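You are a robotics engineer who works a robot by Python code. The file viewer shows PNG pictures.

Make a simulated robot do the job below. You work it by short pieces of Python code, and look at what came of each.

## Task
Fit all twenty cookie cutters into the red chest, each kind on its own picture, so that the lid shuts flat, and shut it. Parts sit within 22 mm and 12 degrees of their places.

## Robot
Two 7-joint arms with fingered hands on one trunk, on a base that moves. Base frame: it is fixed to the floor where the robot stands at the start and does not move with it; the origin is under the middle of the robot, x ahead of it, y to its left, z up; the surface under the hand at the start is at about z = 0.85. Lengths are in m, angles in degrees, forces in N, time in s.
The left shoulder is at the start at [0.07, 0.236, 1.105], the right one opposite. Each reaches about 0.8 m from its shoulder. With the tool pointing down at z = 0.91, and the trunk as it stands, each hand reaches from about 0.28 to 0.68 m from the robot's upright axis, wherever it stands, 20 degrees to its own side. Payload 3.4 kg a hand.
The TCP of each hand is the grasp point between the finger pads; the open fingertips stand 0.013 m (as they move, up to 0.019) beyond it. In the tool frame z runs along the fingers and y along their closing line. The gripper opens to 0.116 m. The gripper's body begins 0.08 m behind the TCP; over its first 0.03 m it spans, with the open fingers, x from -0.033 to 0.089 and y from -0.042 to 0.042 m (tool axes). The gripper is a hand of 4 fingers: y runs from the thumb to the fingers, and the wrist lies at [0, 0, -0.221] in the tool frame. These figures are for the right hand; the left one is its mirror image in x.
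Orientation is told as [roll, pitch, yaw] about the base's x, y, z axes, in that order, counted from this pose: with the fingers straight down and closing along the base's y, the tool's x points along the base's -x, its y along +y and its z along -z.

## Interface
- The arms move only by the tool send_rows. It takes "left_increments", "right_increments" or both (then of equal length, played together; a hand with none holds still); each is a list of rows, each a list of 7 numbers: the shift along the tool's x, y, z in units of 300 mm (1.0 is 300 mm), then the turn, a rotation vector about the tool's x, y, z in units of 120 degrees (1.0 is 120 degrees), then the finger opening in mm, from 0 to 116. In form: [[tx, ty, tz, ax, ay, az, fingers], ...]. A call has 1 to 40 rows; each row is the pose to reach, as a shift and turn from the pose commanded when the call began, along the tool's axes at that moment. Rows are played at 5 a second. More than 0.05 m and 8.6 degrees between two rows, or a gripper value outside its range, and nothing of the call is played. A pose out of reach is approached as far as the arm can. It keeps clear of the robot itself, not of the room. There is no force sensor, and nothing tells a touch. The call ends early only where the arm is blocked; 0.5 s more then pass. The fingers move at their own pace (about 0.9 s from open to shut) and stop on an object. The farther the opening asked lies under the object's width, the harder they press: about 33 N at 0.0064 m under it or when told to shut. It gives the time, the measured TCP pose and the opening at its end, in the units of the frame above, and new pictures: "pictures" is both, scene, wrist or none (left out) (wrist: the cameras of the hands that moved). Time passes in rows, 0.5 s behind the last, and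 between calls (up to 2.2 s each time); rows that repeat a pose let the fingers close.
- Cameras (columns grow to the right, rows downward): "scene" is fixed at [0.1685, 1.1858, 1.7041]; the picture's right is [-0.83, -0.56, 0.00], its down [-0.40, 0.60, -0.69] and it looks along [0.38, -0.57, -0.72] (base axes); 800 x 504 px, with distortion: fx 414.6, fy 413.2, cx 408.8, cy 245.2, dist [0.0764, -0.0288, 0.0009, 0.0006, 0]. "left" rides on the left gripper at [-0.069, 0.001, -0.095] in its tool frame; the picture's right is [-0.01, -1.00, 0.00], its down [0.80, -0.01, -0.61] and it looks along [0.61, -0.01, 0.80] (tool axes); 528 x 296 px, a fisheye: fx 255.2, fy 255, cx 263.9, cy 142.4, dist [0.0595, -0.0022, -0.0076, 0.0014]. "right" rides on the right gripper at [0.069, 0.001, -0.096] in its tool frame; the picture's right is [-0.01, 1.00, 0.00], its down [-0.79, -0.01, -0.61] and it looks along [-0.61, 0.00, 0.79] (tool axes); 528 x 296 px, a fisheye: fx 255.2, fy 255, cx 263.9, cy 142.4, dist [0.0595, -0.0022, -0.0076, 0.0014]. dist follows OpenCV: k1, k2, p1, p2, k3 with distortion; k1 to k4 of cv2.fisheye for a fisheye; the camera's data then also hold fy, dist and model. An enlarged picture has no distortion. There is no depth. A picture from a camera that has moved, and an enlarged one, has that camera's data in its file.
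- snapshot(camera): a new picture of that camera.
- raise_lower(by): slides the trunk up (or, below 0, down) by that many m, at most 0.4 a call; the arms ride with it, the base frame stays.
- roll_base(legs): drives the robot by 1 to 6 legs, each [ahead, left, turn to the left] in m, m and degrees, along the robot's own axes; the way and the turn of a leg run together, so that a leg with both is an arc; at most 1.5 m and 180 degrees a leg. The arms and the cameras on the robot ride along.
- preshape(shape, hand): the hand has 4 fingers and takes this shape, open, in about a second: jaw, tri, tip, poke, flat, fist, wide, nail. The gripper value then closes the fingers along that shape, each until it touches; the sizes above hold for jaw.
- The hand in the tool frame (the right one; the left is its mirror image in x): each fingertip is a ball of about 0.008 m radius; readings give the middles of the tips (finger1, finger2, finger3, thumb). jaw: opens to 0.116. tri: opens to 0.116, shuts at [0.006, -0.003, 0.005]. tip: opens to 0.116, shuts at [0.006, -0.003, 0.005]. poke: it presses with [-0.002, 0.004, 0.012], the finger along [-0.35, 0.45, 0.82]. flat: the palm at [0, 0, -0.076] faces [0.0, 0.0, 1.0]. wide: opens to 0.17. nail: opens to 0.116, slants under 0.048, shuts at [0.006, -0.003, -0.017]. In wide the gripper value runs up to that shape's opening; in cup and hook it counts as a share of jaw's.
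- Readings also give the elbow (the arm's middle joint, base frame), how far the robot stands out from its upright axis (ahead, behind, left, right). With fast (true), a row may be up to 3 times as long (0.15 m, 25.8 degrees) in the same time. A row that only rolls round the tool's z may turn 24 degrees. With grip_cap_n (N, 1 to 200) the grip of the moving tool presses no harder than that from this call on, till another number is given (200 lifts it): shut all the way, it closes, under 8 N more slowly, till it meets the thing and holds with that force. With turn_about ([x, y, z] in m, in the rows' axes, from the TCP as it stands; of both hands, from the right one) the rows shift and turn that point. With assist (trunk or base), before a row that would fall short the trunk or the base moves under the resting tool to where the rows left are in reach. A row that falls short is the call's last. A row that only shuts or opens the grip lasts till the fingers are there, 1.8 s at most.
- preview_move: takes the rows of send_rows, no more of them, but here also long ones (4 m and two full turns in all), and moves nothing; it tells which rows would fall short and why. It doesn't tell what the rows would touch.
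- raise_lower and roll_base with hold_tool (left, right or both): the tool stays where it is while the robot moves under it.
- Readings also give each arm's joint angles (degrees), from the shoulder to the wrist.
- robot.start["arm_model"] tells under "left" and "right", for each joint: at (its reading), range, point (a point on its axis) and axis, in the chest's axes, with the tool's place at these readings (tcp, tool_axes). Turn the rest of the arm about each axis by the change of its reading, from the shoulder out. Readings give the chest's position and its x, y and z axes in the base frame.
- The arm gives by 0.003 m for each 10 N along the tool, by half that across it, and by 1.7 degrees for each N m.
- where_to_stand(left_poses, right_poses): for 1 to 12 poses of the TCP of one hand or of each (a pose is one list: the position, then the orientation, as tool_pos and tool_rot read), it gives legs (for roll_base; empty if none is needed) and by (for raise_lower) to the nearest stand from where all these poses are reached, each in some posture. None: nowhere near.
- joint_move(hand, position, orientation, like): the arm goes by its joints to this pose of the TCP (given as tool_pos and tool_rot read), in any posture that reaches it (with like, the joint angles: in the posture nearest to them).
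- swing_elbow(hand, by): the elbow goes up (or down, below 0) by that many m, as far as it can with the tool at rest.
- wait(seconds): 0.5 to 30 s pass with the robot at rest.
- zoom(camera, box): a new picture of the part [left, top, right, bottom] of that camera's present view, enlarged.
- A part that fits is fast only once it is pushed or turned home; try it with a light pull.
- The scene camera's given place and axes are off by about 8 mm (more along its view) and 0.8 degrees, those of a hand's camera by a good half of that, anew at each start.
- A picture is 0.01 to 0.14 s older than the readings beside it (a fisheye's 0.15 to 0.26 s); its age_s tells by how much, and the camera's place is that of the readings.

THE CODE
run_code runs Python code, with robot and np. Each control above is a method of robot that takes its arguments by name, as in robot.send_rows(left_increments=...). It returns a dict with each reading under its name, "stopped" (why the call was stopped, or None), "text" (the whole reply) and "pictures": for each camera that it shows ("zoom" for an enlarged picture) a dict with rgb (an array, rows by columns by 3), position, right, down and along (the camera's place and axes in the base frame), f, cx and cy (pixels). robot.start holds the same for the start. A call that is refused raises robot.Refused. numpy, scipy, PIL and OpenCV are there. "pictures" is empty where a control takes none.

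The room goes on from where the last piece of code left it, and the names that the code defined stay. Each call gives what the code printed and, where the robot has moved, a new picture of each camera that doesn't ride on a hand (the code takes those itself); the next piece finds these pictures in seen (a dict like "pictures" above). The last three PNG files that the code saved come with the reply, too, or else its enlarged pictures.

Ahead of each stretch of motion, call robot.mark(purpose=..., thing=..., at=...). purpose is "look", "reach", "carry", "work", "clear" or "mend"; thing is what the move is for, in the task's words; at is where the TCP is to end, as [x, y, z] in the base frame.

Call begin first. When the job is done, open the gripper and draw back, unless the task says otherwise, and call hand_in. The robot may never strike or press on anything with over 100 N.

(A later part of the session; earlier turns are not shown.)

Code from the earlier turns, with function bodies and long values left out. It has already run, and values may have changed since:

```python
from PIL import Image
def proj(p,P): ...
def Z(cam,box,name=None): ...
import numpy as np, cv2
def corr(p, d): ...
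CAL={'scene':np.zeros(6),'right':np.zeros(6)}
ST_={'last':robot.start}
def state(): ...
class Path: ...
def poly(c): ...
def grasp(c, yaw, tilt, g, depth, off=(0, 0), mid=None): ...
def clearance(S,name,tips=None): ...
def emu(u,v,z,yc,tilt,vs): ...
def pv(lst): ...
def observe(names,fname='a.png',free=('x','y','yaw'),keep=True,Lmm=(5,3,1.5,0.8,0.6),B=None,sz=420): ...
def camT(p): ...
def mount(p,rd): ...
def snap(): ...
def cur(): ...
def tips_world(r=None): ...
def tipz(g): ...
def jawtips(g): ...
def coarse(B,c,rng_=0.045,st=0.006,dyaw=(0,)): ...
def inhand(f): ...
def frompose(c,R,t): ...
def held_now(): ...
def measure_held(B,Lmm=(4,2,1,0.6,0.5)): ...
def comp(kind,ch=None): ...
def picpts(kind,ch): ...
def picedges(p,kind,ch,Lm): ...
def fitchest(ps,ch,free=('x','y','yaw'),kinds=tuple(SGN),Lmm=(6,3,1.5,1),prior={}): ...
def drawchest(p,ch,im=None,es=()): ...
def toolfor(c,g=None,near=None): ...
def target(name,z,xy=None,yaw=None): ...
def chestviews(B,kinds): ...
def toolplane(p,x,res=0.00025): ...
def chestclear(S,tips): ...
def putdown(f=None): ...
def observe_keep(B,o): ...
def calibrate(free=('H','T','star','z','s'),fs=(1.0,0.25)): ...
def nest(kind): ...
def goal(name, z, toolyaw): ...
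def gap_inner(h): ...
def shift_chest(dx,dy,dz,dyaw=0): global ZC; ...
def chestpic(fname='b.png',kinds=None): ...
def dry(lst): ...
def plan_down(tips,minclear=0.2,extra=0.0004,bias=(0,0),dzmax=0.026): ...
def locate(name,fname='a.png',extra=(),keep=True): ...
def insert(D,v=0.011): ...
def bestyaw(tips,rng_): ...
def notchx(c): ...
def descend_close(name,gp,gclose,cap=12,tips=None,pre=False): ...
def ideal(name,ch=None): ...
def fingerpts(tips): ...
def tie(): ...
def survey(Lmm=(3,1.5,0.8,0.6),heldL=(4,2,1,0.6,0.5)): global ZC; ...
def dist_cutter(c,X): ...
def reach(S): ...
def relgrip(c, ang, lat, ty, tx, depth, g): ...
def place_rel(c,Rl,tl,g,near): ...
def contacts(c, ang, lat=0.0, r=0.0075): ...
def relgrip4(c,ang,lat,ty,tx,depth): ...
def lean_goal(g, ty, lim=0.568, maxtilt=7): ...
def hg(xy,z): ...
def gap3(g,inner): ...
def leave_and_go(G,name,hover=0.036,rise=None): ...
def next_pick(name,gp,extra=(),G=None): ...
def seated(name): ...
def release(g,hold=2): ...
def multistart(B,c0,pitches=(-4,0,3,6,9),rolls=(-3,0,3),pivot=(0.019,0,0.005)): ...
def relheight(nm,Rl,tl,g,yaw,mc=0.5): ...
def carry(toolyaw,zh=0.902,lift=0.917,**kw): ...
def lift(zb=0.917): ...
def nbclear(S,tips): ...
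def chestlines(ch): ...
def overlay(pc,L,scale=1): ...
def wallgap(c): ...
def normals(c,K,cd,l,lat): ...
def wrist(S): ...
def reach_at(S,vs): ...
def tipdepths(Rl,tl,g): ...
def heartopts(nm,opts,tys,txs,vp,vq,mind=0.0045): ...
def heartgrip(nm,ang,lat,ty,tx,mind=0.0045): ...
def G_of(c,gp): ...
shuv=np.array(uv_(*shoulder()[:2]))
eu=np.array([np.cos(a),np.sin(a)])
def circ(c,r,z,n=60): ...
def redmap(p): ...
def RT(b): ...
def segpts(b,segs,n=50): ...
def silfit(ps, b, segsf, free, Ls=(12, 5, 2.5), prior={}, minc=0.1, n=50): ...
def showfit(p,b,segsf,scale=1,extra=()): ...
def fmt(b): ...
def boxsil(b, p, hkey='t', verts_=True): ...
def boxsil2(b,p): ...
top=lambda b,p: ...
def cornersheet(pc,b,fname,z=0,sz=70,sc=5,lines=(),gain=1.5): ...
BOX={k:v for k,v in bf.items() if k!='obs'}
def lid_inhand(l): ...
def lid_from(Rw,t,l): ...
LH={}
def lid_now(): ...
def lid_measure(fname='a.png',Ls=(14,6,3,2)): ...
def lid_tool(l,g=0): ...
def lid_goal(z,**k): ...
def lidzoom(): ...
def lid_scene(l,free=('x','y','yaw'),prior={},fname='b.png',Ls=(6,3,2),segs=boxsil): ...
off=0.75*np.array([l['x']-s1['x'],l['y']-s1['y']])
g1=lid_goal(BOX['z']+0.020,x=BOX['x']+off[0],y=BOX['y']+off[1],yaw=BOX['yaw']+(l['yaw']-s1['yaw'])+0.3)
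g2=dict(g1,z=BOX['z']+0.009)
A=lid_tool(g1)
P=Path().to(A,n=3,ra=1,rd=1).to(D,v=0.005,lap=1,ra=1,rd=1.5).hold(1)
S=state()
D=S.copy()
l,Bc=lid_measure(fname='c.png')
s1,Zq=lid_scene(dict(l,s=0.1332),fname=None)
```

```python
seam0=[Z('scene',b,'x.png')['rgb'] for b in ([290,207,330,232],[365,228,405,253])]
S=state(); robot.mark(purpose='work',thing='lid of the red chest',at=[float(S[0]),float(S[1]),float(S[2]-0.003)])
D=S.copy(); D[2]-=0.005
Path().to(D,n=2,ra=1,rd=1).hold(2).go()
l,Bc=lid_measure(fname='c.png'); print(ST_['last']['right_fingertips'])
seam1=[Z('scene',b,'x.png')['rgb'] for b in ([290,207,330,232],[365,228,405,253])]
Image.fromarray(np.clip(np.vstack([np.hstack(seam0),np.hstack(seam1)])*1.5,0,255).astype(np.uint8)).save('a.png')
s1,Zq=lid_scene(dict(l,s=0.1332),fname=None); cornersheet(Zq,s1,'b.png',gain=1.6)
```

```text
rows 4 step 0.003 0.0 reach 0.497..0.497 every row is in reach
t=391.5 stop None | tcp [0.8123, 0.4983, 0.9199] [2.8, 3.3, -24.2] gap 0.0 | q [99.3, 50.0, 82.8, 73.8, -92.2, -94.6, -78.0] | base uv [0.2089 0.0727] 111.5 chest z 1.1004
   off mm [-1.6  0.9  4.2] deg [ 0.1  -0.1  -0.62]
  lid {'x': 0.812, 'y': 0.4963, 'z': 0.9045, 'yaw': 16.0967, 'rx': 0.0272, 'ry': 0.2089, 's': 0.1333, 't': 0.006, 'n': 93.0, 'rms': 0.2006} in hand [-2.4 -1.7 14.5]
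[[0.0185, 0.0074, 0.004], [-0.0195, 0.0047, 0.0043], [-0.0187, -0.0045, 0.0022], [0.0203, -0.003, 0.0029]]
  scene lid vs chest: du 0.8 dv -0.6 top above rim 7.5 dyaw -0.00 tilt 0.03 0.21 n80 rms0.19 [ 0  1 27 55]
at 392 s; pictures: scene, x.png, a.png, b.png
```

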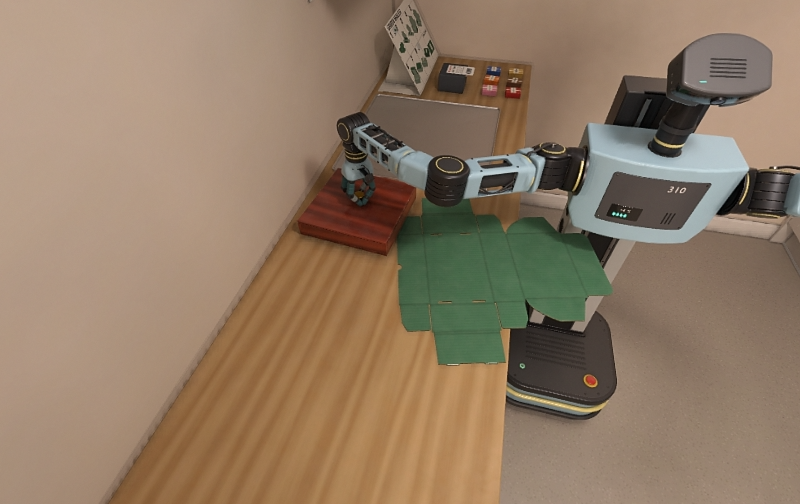

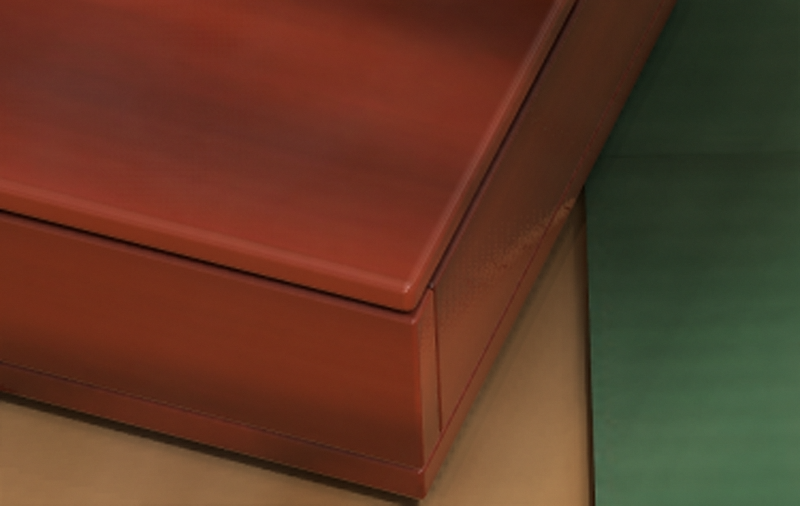

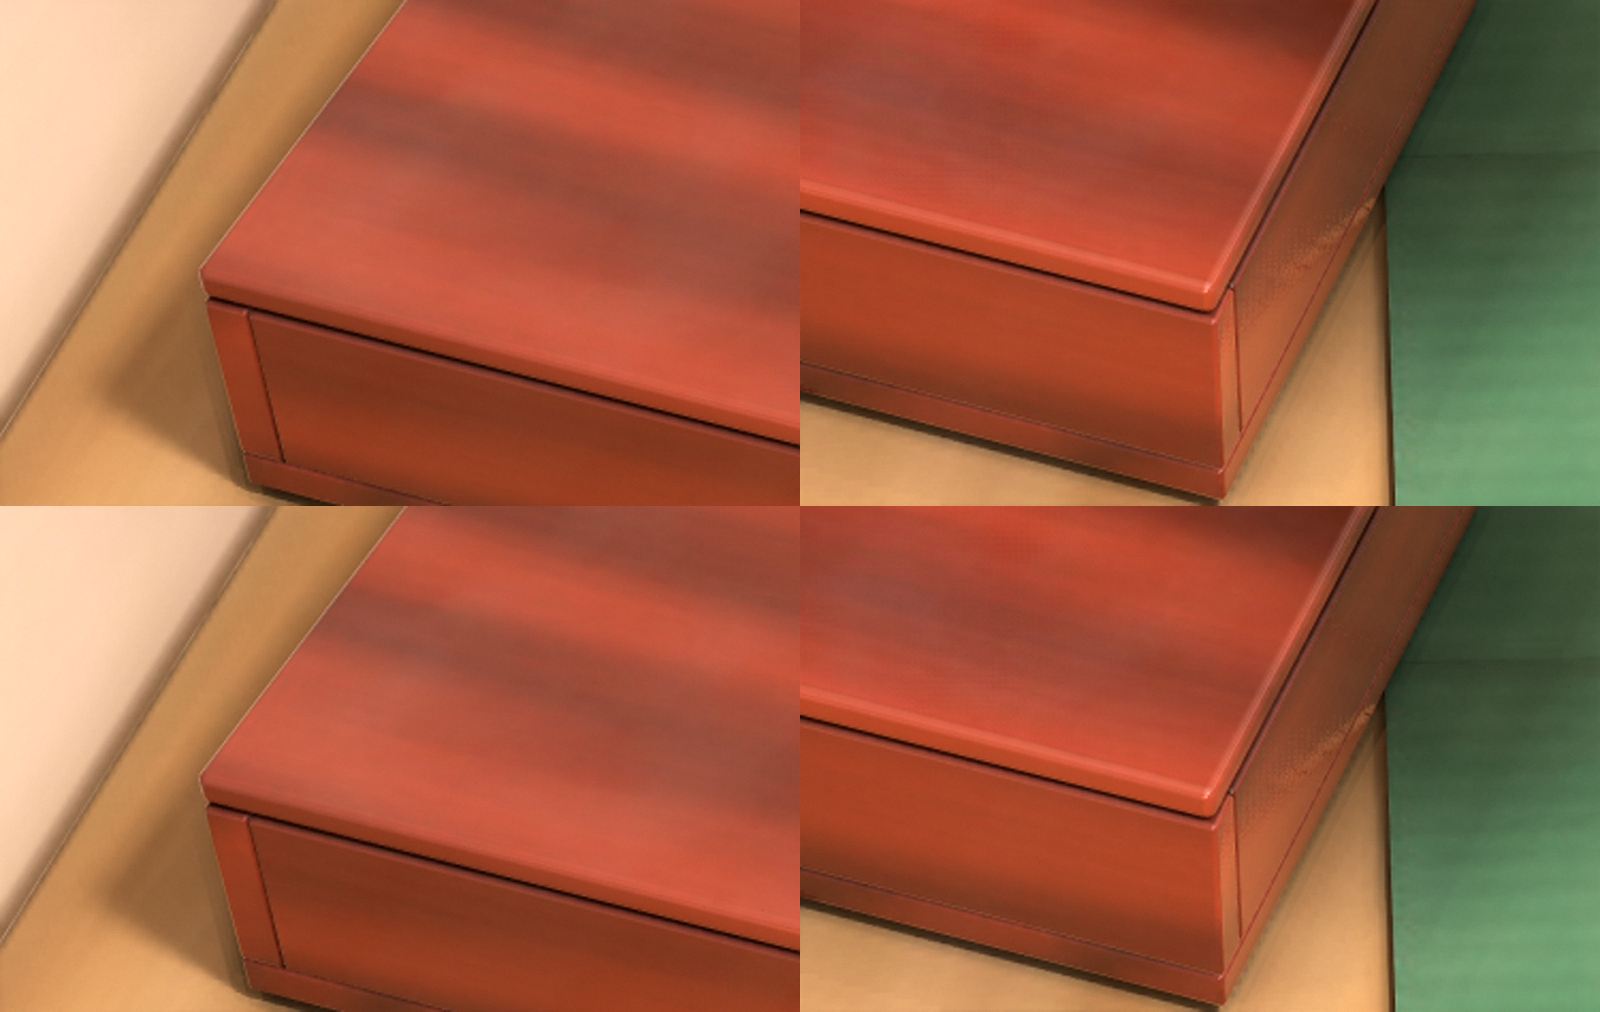

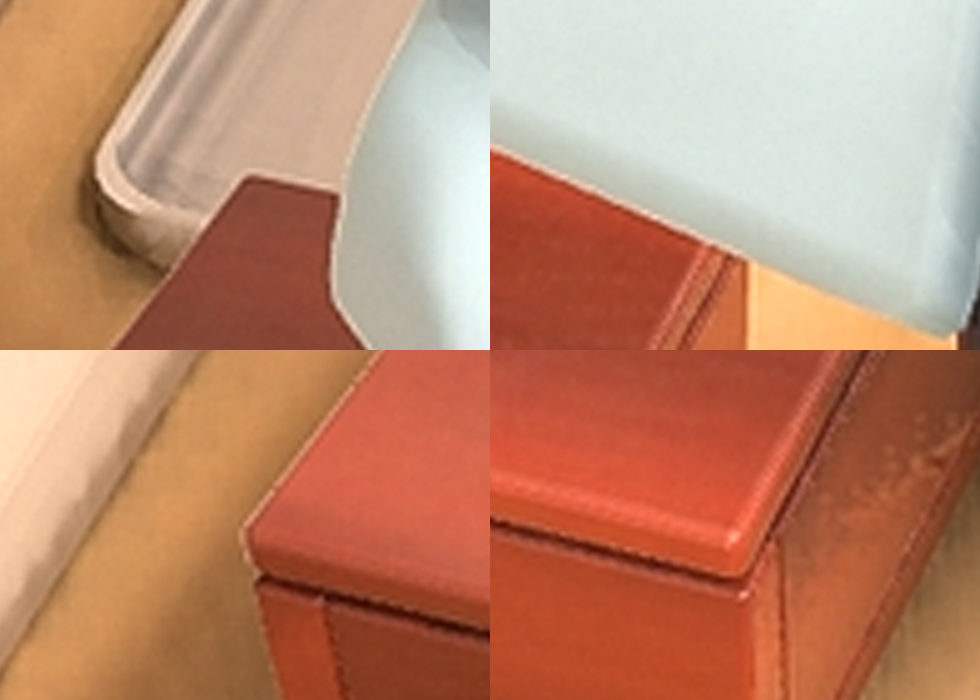

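```python
S=state(); robot.mark(purpose='clear',thing='lid of the red chest',at=[0.62,0.38,0.99])
D=S.copy(); D[2]+=0.007
Path().to(D,n=2,ra=1,rd=1).grip(28).hold(3).go()
print(ST_['last']['right_fingertips'])
l,Bc=lid_measure(fname='a.png')
s1,Zq=lid_scene(dict(l,s=0.1332),fname=None); cornersheet(Zq,s1,'b.png',gain=1.6)
Rw,t=RT(l); Xl=(tips_world()-t)@Rw; print('tips in lid frame',(Xl*1e3).round(1).tolist(),'radial',(np.hypot(Xl[:,0],Xl[:,1])*1e3).round(1))
```

```text
rows 6 step 0.004 0.0 reach 0.494..0.494 every row is in reach
t=393.9 stop None | tcp [0.8131, 0.4987, 0.9209] [2.5, 3.7, -24.1] gap 0.0306 | q [99.4, 50.3, 82.4, 73.2, -92.3, -95.3, -77.8] | base uv [0.2089 0.0727] 111.5 chest z 1.1003
   off mm [ 2.1  0.9 -5.2] deg [ 0.14 -0.12  0.37]
[[0.0189, 0.0242, 0.004], [-0.0189, 0.0223, 0.0051], [-0.0189, -0.0189, 0.0039], [0.0191, -0.0265, 0.0055]]
  lid {'x': 0.8127, 'y': 0.4973, 'z': 0.9055, 'yaw': 16.0475, 'rx': -0.0289, 'ry': 0.2278, 's': 0.1333, 't': 0.006, 'n': 89.0, 'rms': 0.2013} in hand [-2.6 -2.2 15.4]
  scene lid vs chest: du 0.1 dv 0.8 top above rim 8.5 dyaw -0.02 tilt -0.03 0.23 n79 rms0.18 [ 0  6 26 55]
tips in lid frame [[0.9, 33.1, 14.0], [28.4, 7.3, 10.4], [1.7, -24.1, 9.7], [-32.1, -5.2, 10.2]] radial [33.1 29.4 24.1 32.5]
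at 394 s; pictures: scene, a.png, b.png
```

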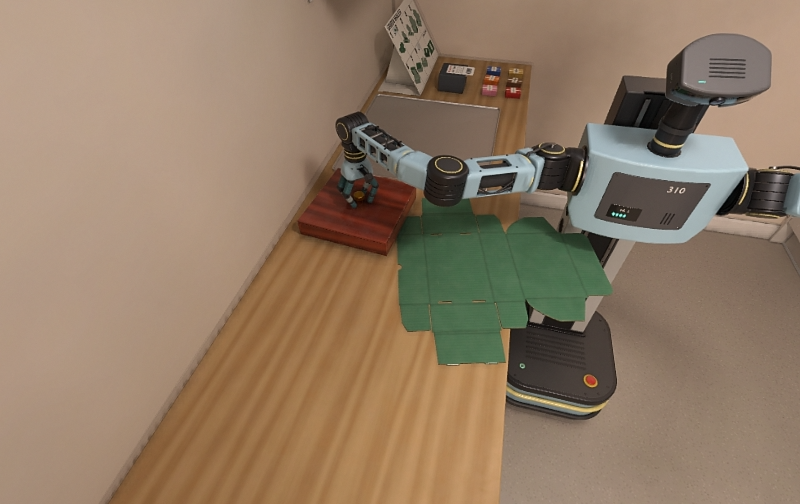

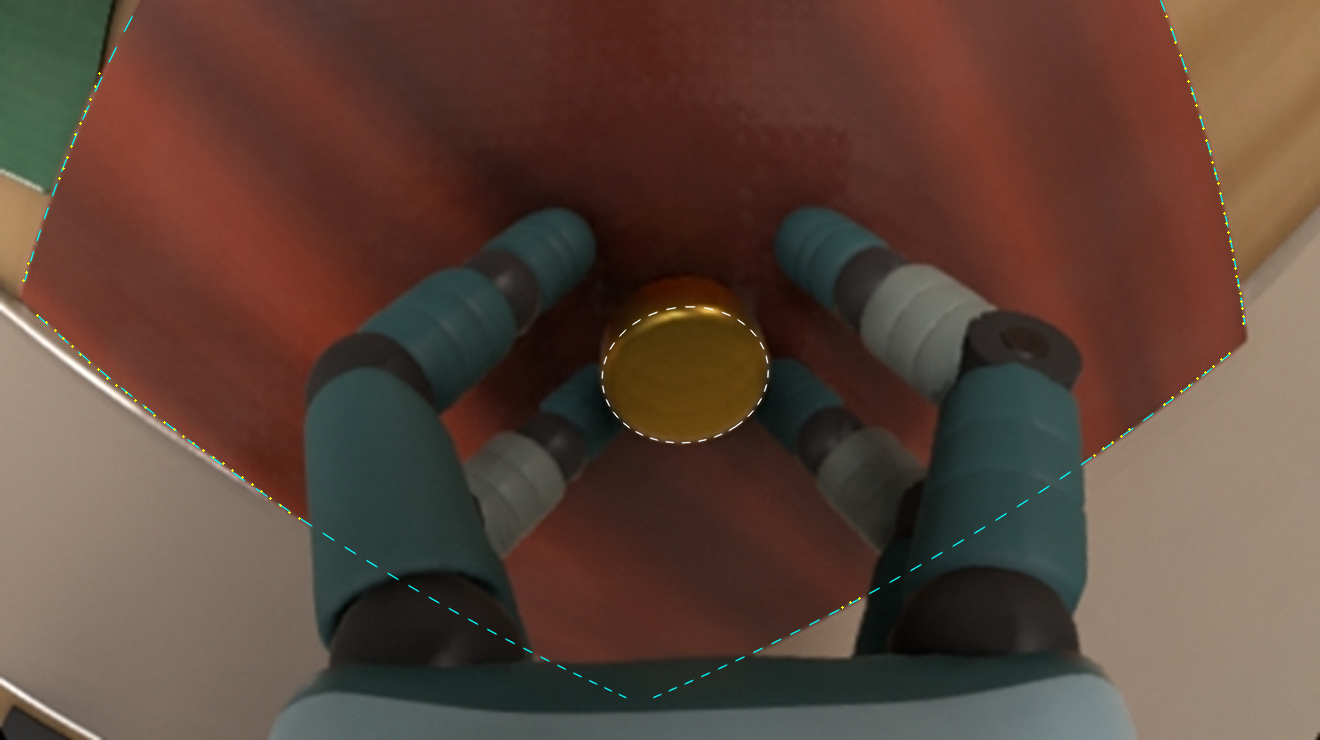

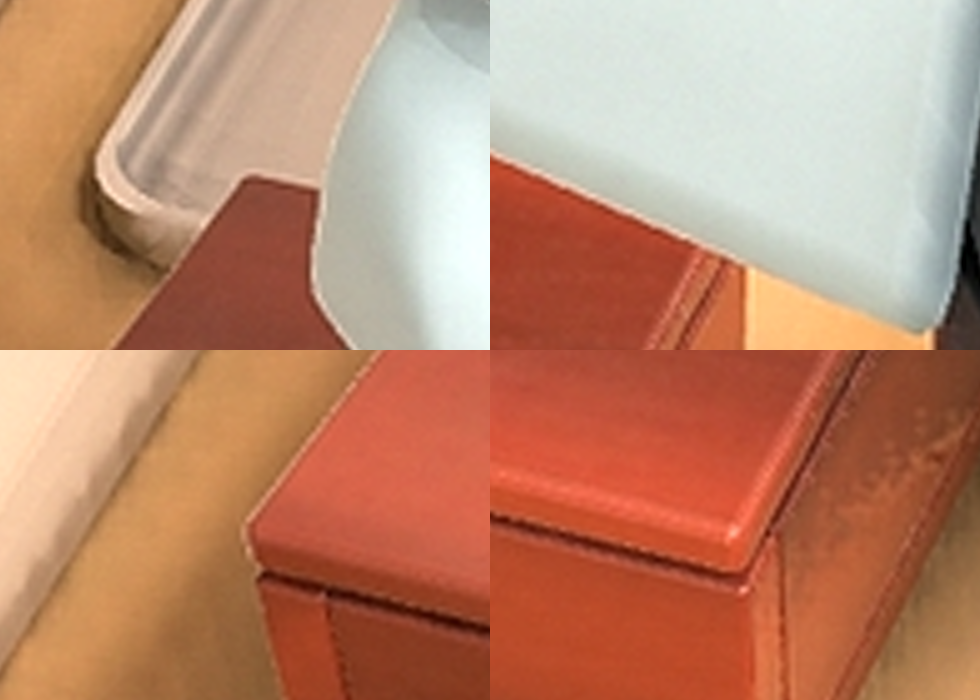

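```python
S=state(); A=S.copy(); A[2]+=0.003; A[6]=60
U=A.copy(); U[2]=0.975; U[6]=80
E=np.array([0.615,0.385,0.985,3,0,0,116.]); print(reach(E),reach_at(E,shuv[1]))
P=Path().to(A,n=2,ra=1,rd=1).to(U,v=0.018,rd=1.5).to(E,lap=1).hold(1); P.go()
B=snap(); Bc=corr(B,CAL['right']); Image.fromarray(cv2.resize(B['rgb'],(1320,740),interpolation=cv2.INTER_CUBIC)).save('a.png')
Zq=lidzoom(); Image.fromarray(cv2.resize(np.clip(Zq['rgb']*1.3,0,255).astype(np.uint8),None,fx=1.6,fy=1.6,interpolation=cv2.INTER_CUBIC)).save('b.png')
```

```text
0.2855995449044474 (0.2851759641226842, -139.89946572893683)
rows 15 step 0.039 4.8 reach 0.286..0.502 every row is in reach
t=398.1 stop None | tcp [0.6181, 0.3802, 0.9812] [0.4, 0.6, 3.0] gap 0.1159 | q [100.0, 20.2, 67.1, 131.6, -110.2, -98.8, -136.6] | base uv [0.2088 0.0727] 111.5 chest z 1.0999
   off mm [ 3.1 -4.8 -3.8] deg [-0.    0.37  0.62]
at 398 s; pictures: scene, a.png, b.png
```

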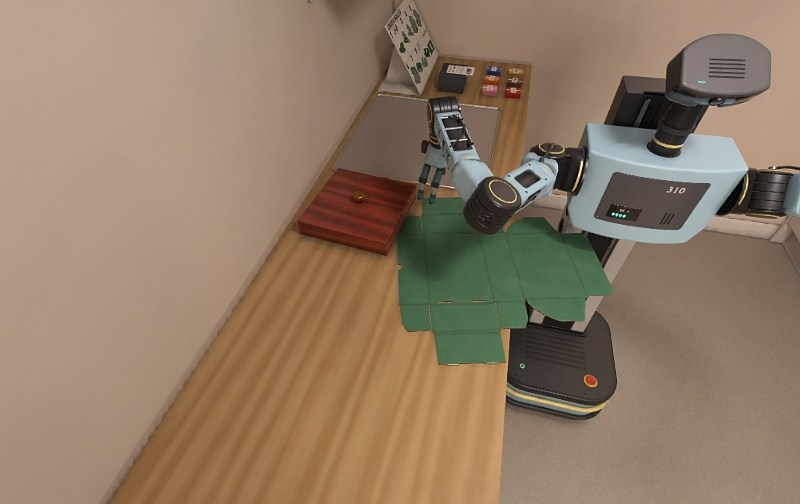

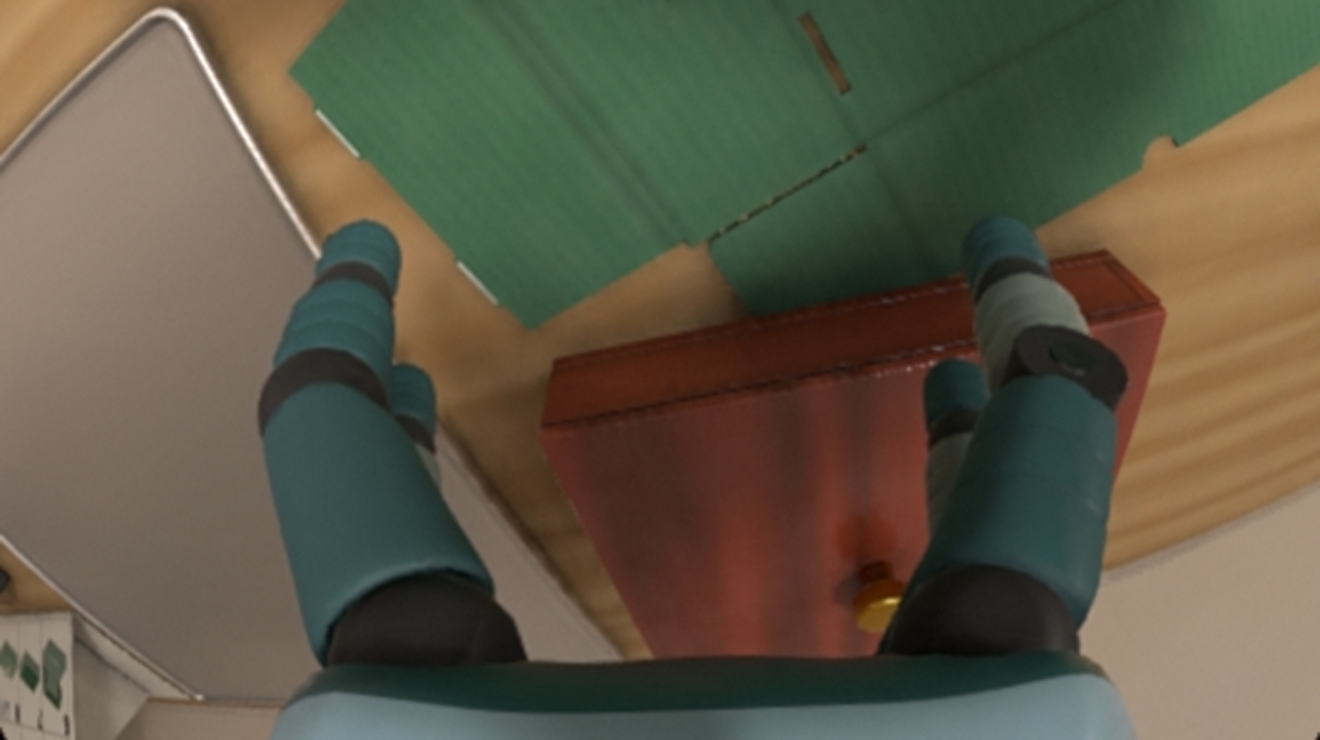

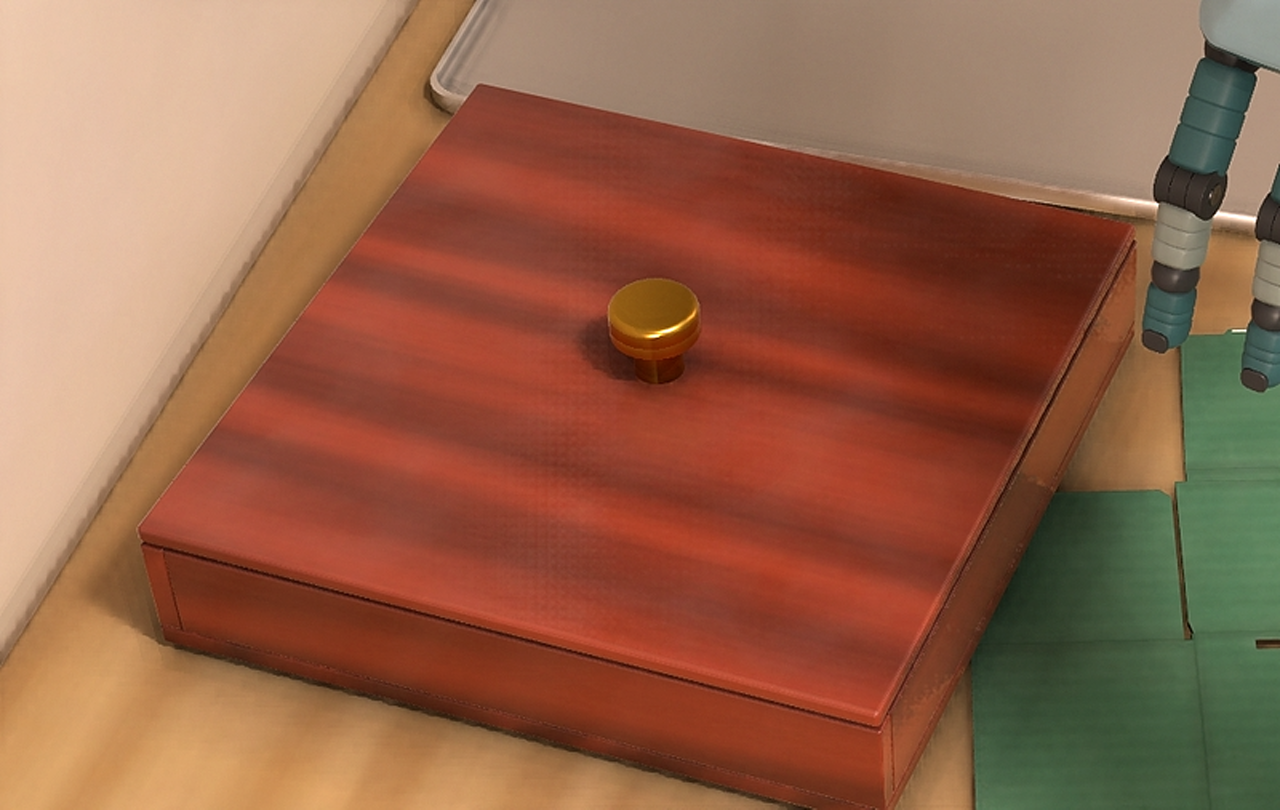

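```python
za=Z('right',[200,130,260,190],'x.png'); zb=Z('right',[425,85,485,145],'x.png')
def edges(b,zs): return [(X,col) for z,col in zs for X in segpts(b,lambda b:[((*p[:2],z),(*q[:2],z)) for p,q in top(b,None)],400)]
ims=[cv2.resize(np.clip(z['rgb']*2.0,0,255).astype(np.uint8),(760,760),interpolation=cv2.INTER_CUBIC)[::-1,::-1] for z in (zb,za)]
Image.fromarray(np.hstack(ims)).save('a.png')
for z in (zb,za):
    zc=corr(z,CAL['right']); R,t=RT(BOX); 
    K=[(-1,1),(-1,-1)][z is za]
    for nm_,d in (('rim',(0,0,0)),('1mm up',(0,0,.001)),('1mm u',(.001,0,0)),('1mm v',(0,.001,0)),('8 up',(0,0,.008)),('bottom',(0,0,-.0455))):
        u=proj(zc,(R@(np.array([K[0]*.134,K[1]*.134,0])+d)+t)[None])[0]; print(nm_,(760-(u+.5)*760/z['rgb'].shape[0]).round(1),end='  ')
    print()
```

```text
rim [326.8 313.8]  1mm up [320.4 309.6]  1mm u [329.4 306.9]  1mm v [317.7 315.5]  8 up [274.5 279.1]  bottom [574.7 478.6]  
rim [542.2 262.7]  1mm up [543.8 255.1]  1mm u [538.4 254.8]  1mm v [531.8 264.7]  8 up [555.4 200.9]  bottom [478. 563.]
at 398 s; pictures: x.png, a.png
```

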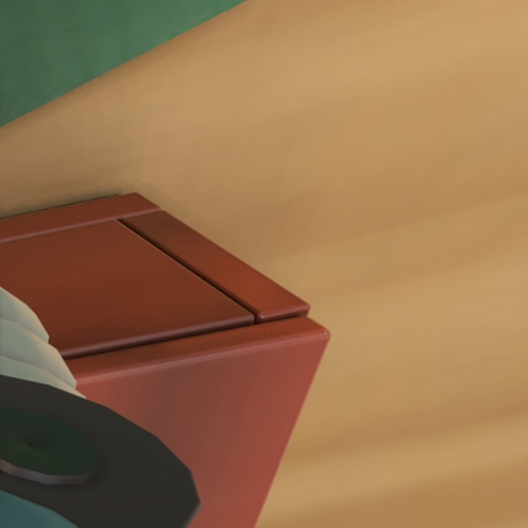

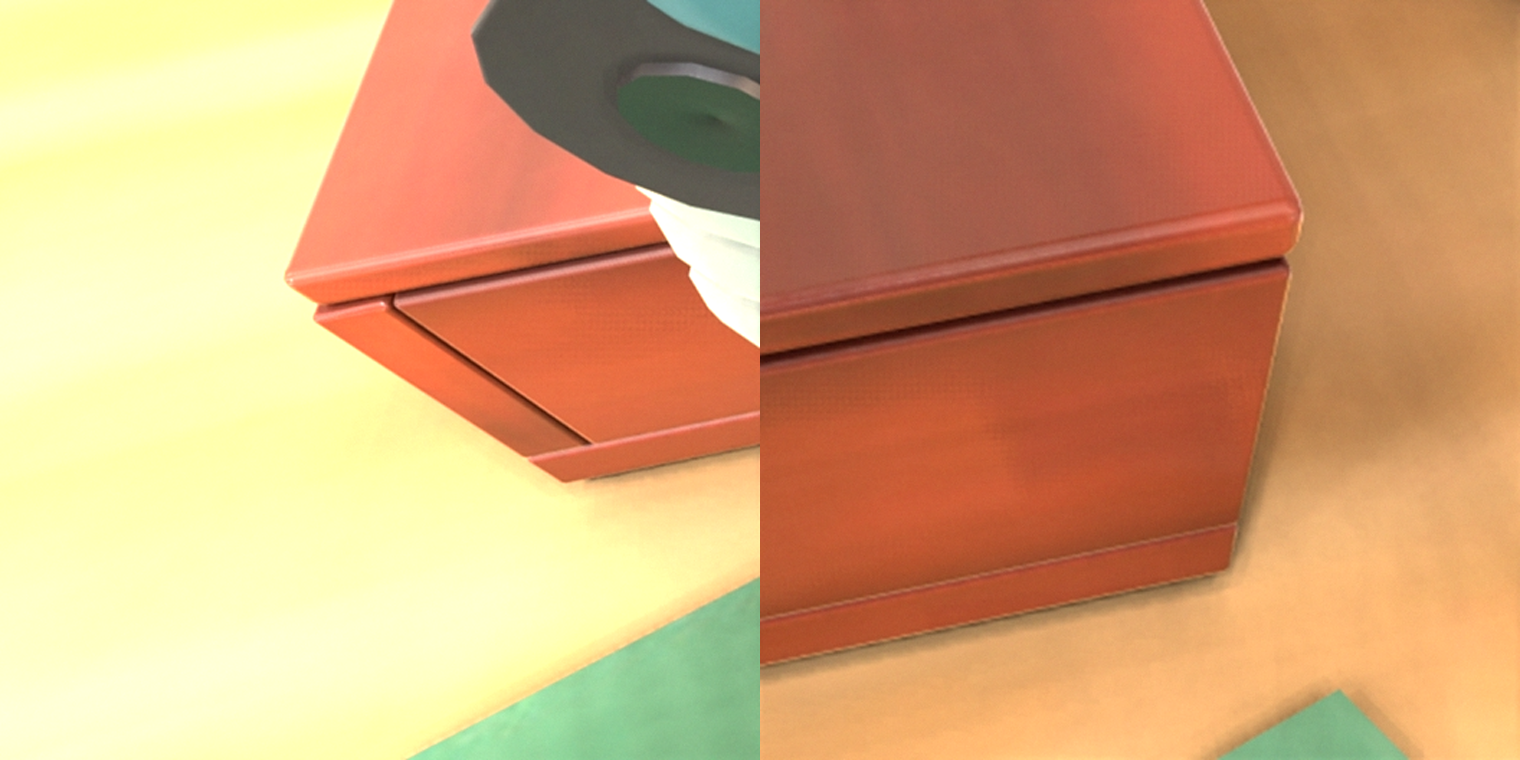

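```python
now=robot.snapshot(camera='scene')['pictures']['scene']['rgb']; st=robot.start['pictures']['scene']['rgb']
crop=lambda a: cv2.resize(a[0:450,270:640],None,fx=2,fy=2,interpolation=cv2.INTER_CUBIC)
Image.fromarray(np.hstack([crop(st),crop(now)])).save('a.png')
s1,Zq=lid_scene(dict(l,s=0.1335,z=BOX['z']+0.0068,rx=0,ry=0),fname=None)
```

```text
scene lid vs chest: du 0.7 dv -0.9 top above rim 6.8 dyaw 0.00 tilt 0.00 0.00 n116 rms0.14 [ 0  6 60 60]
at 398 s; pictures: a.png
```

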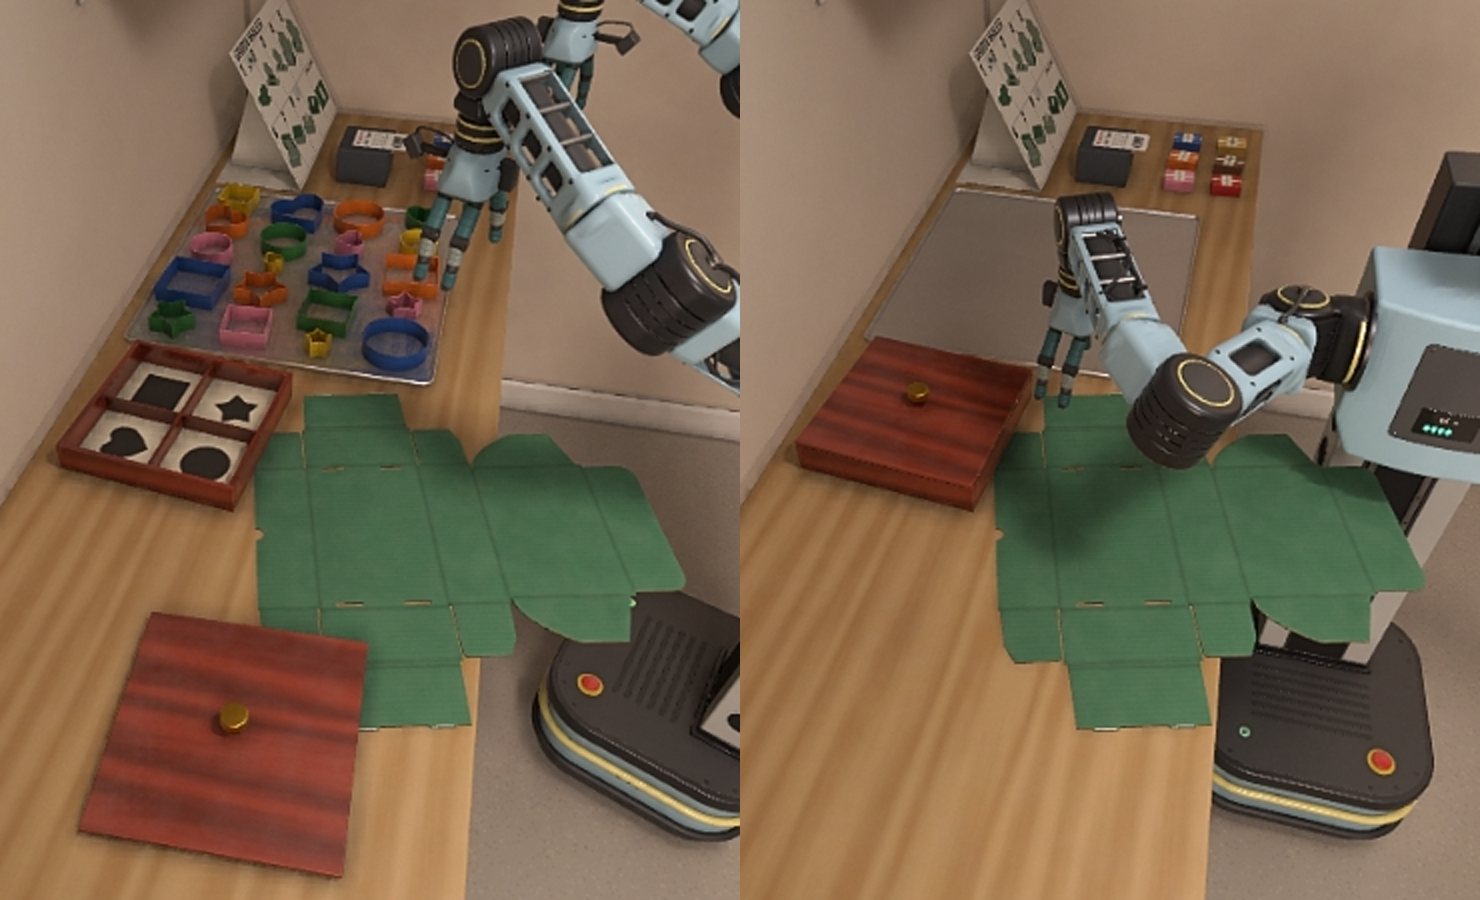

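Request:
hand_in()

```text
Handed in.
```

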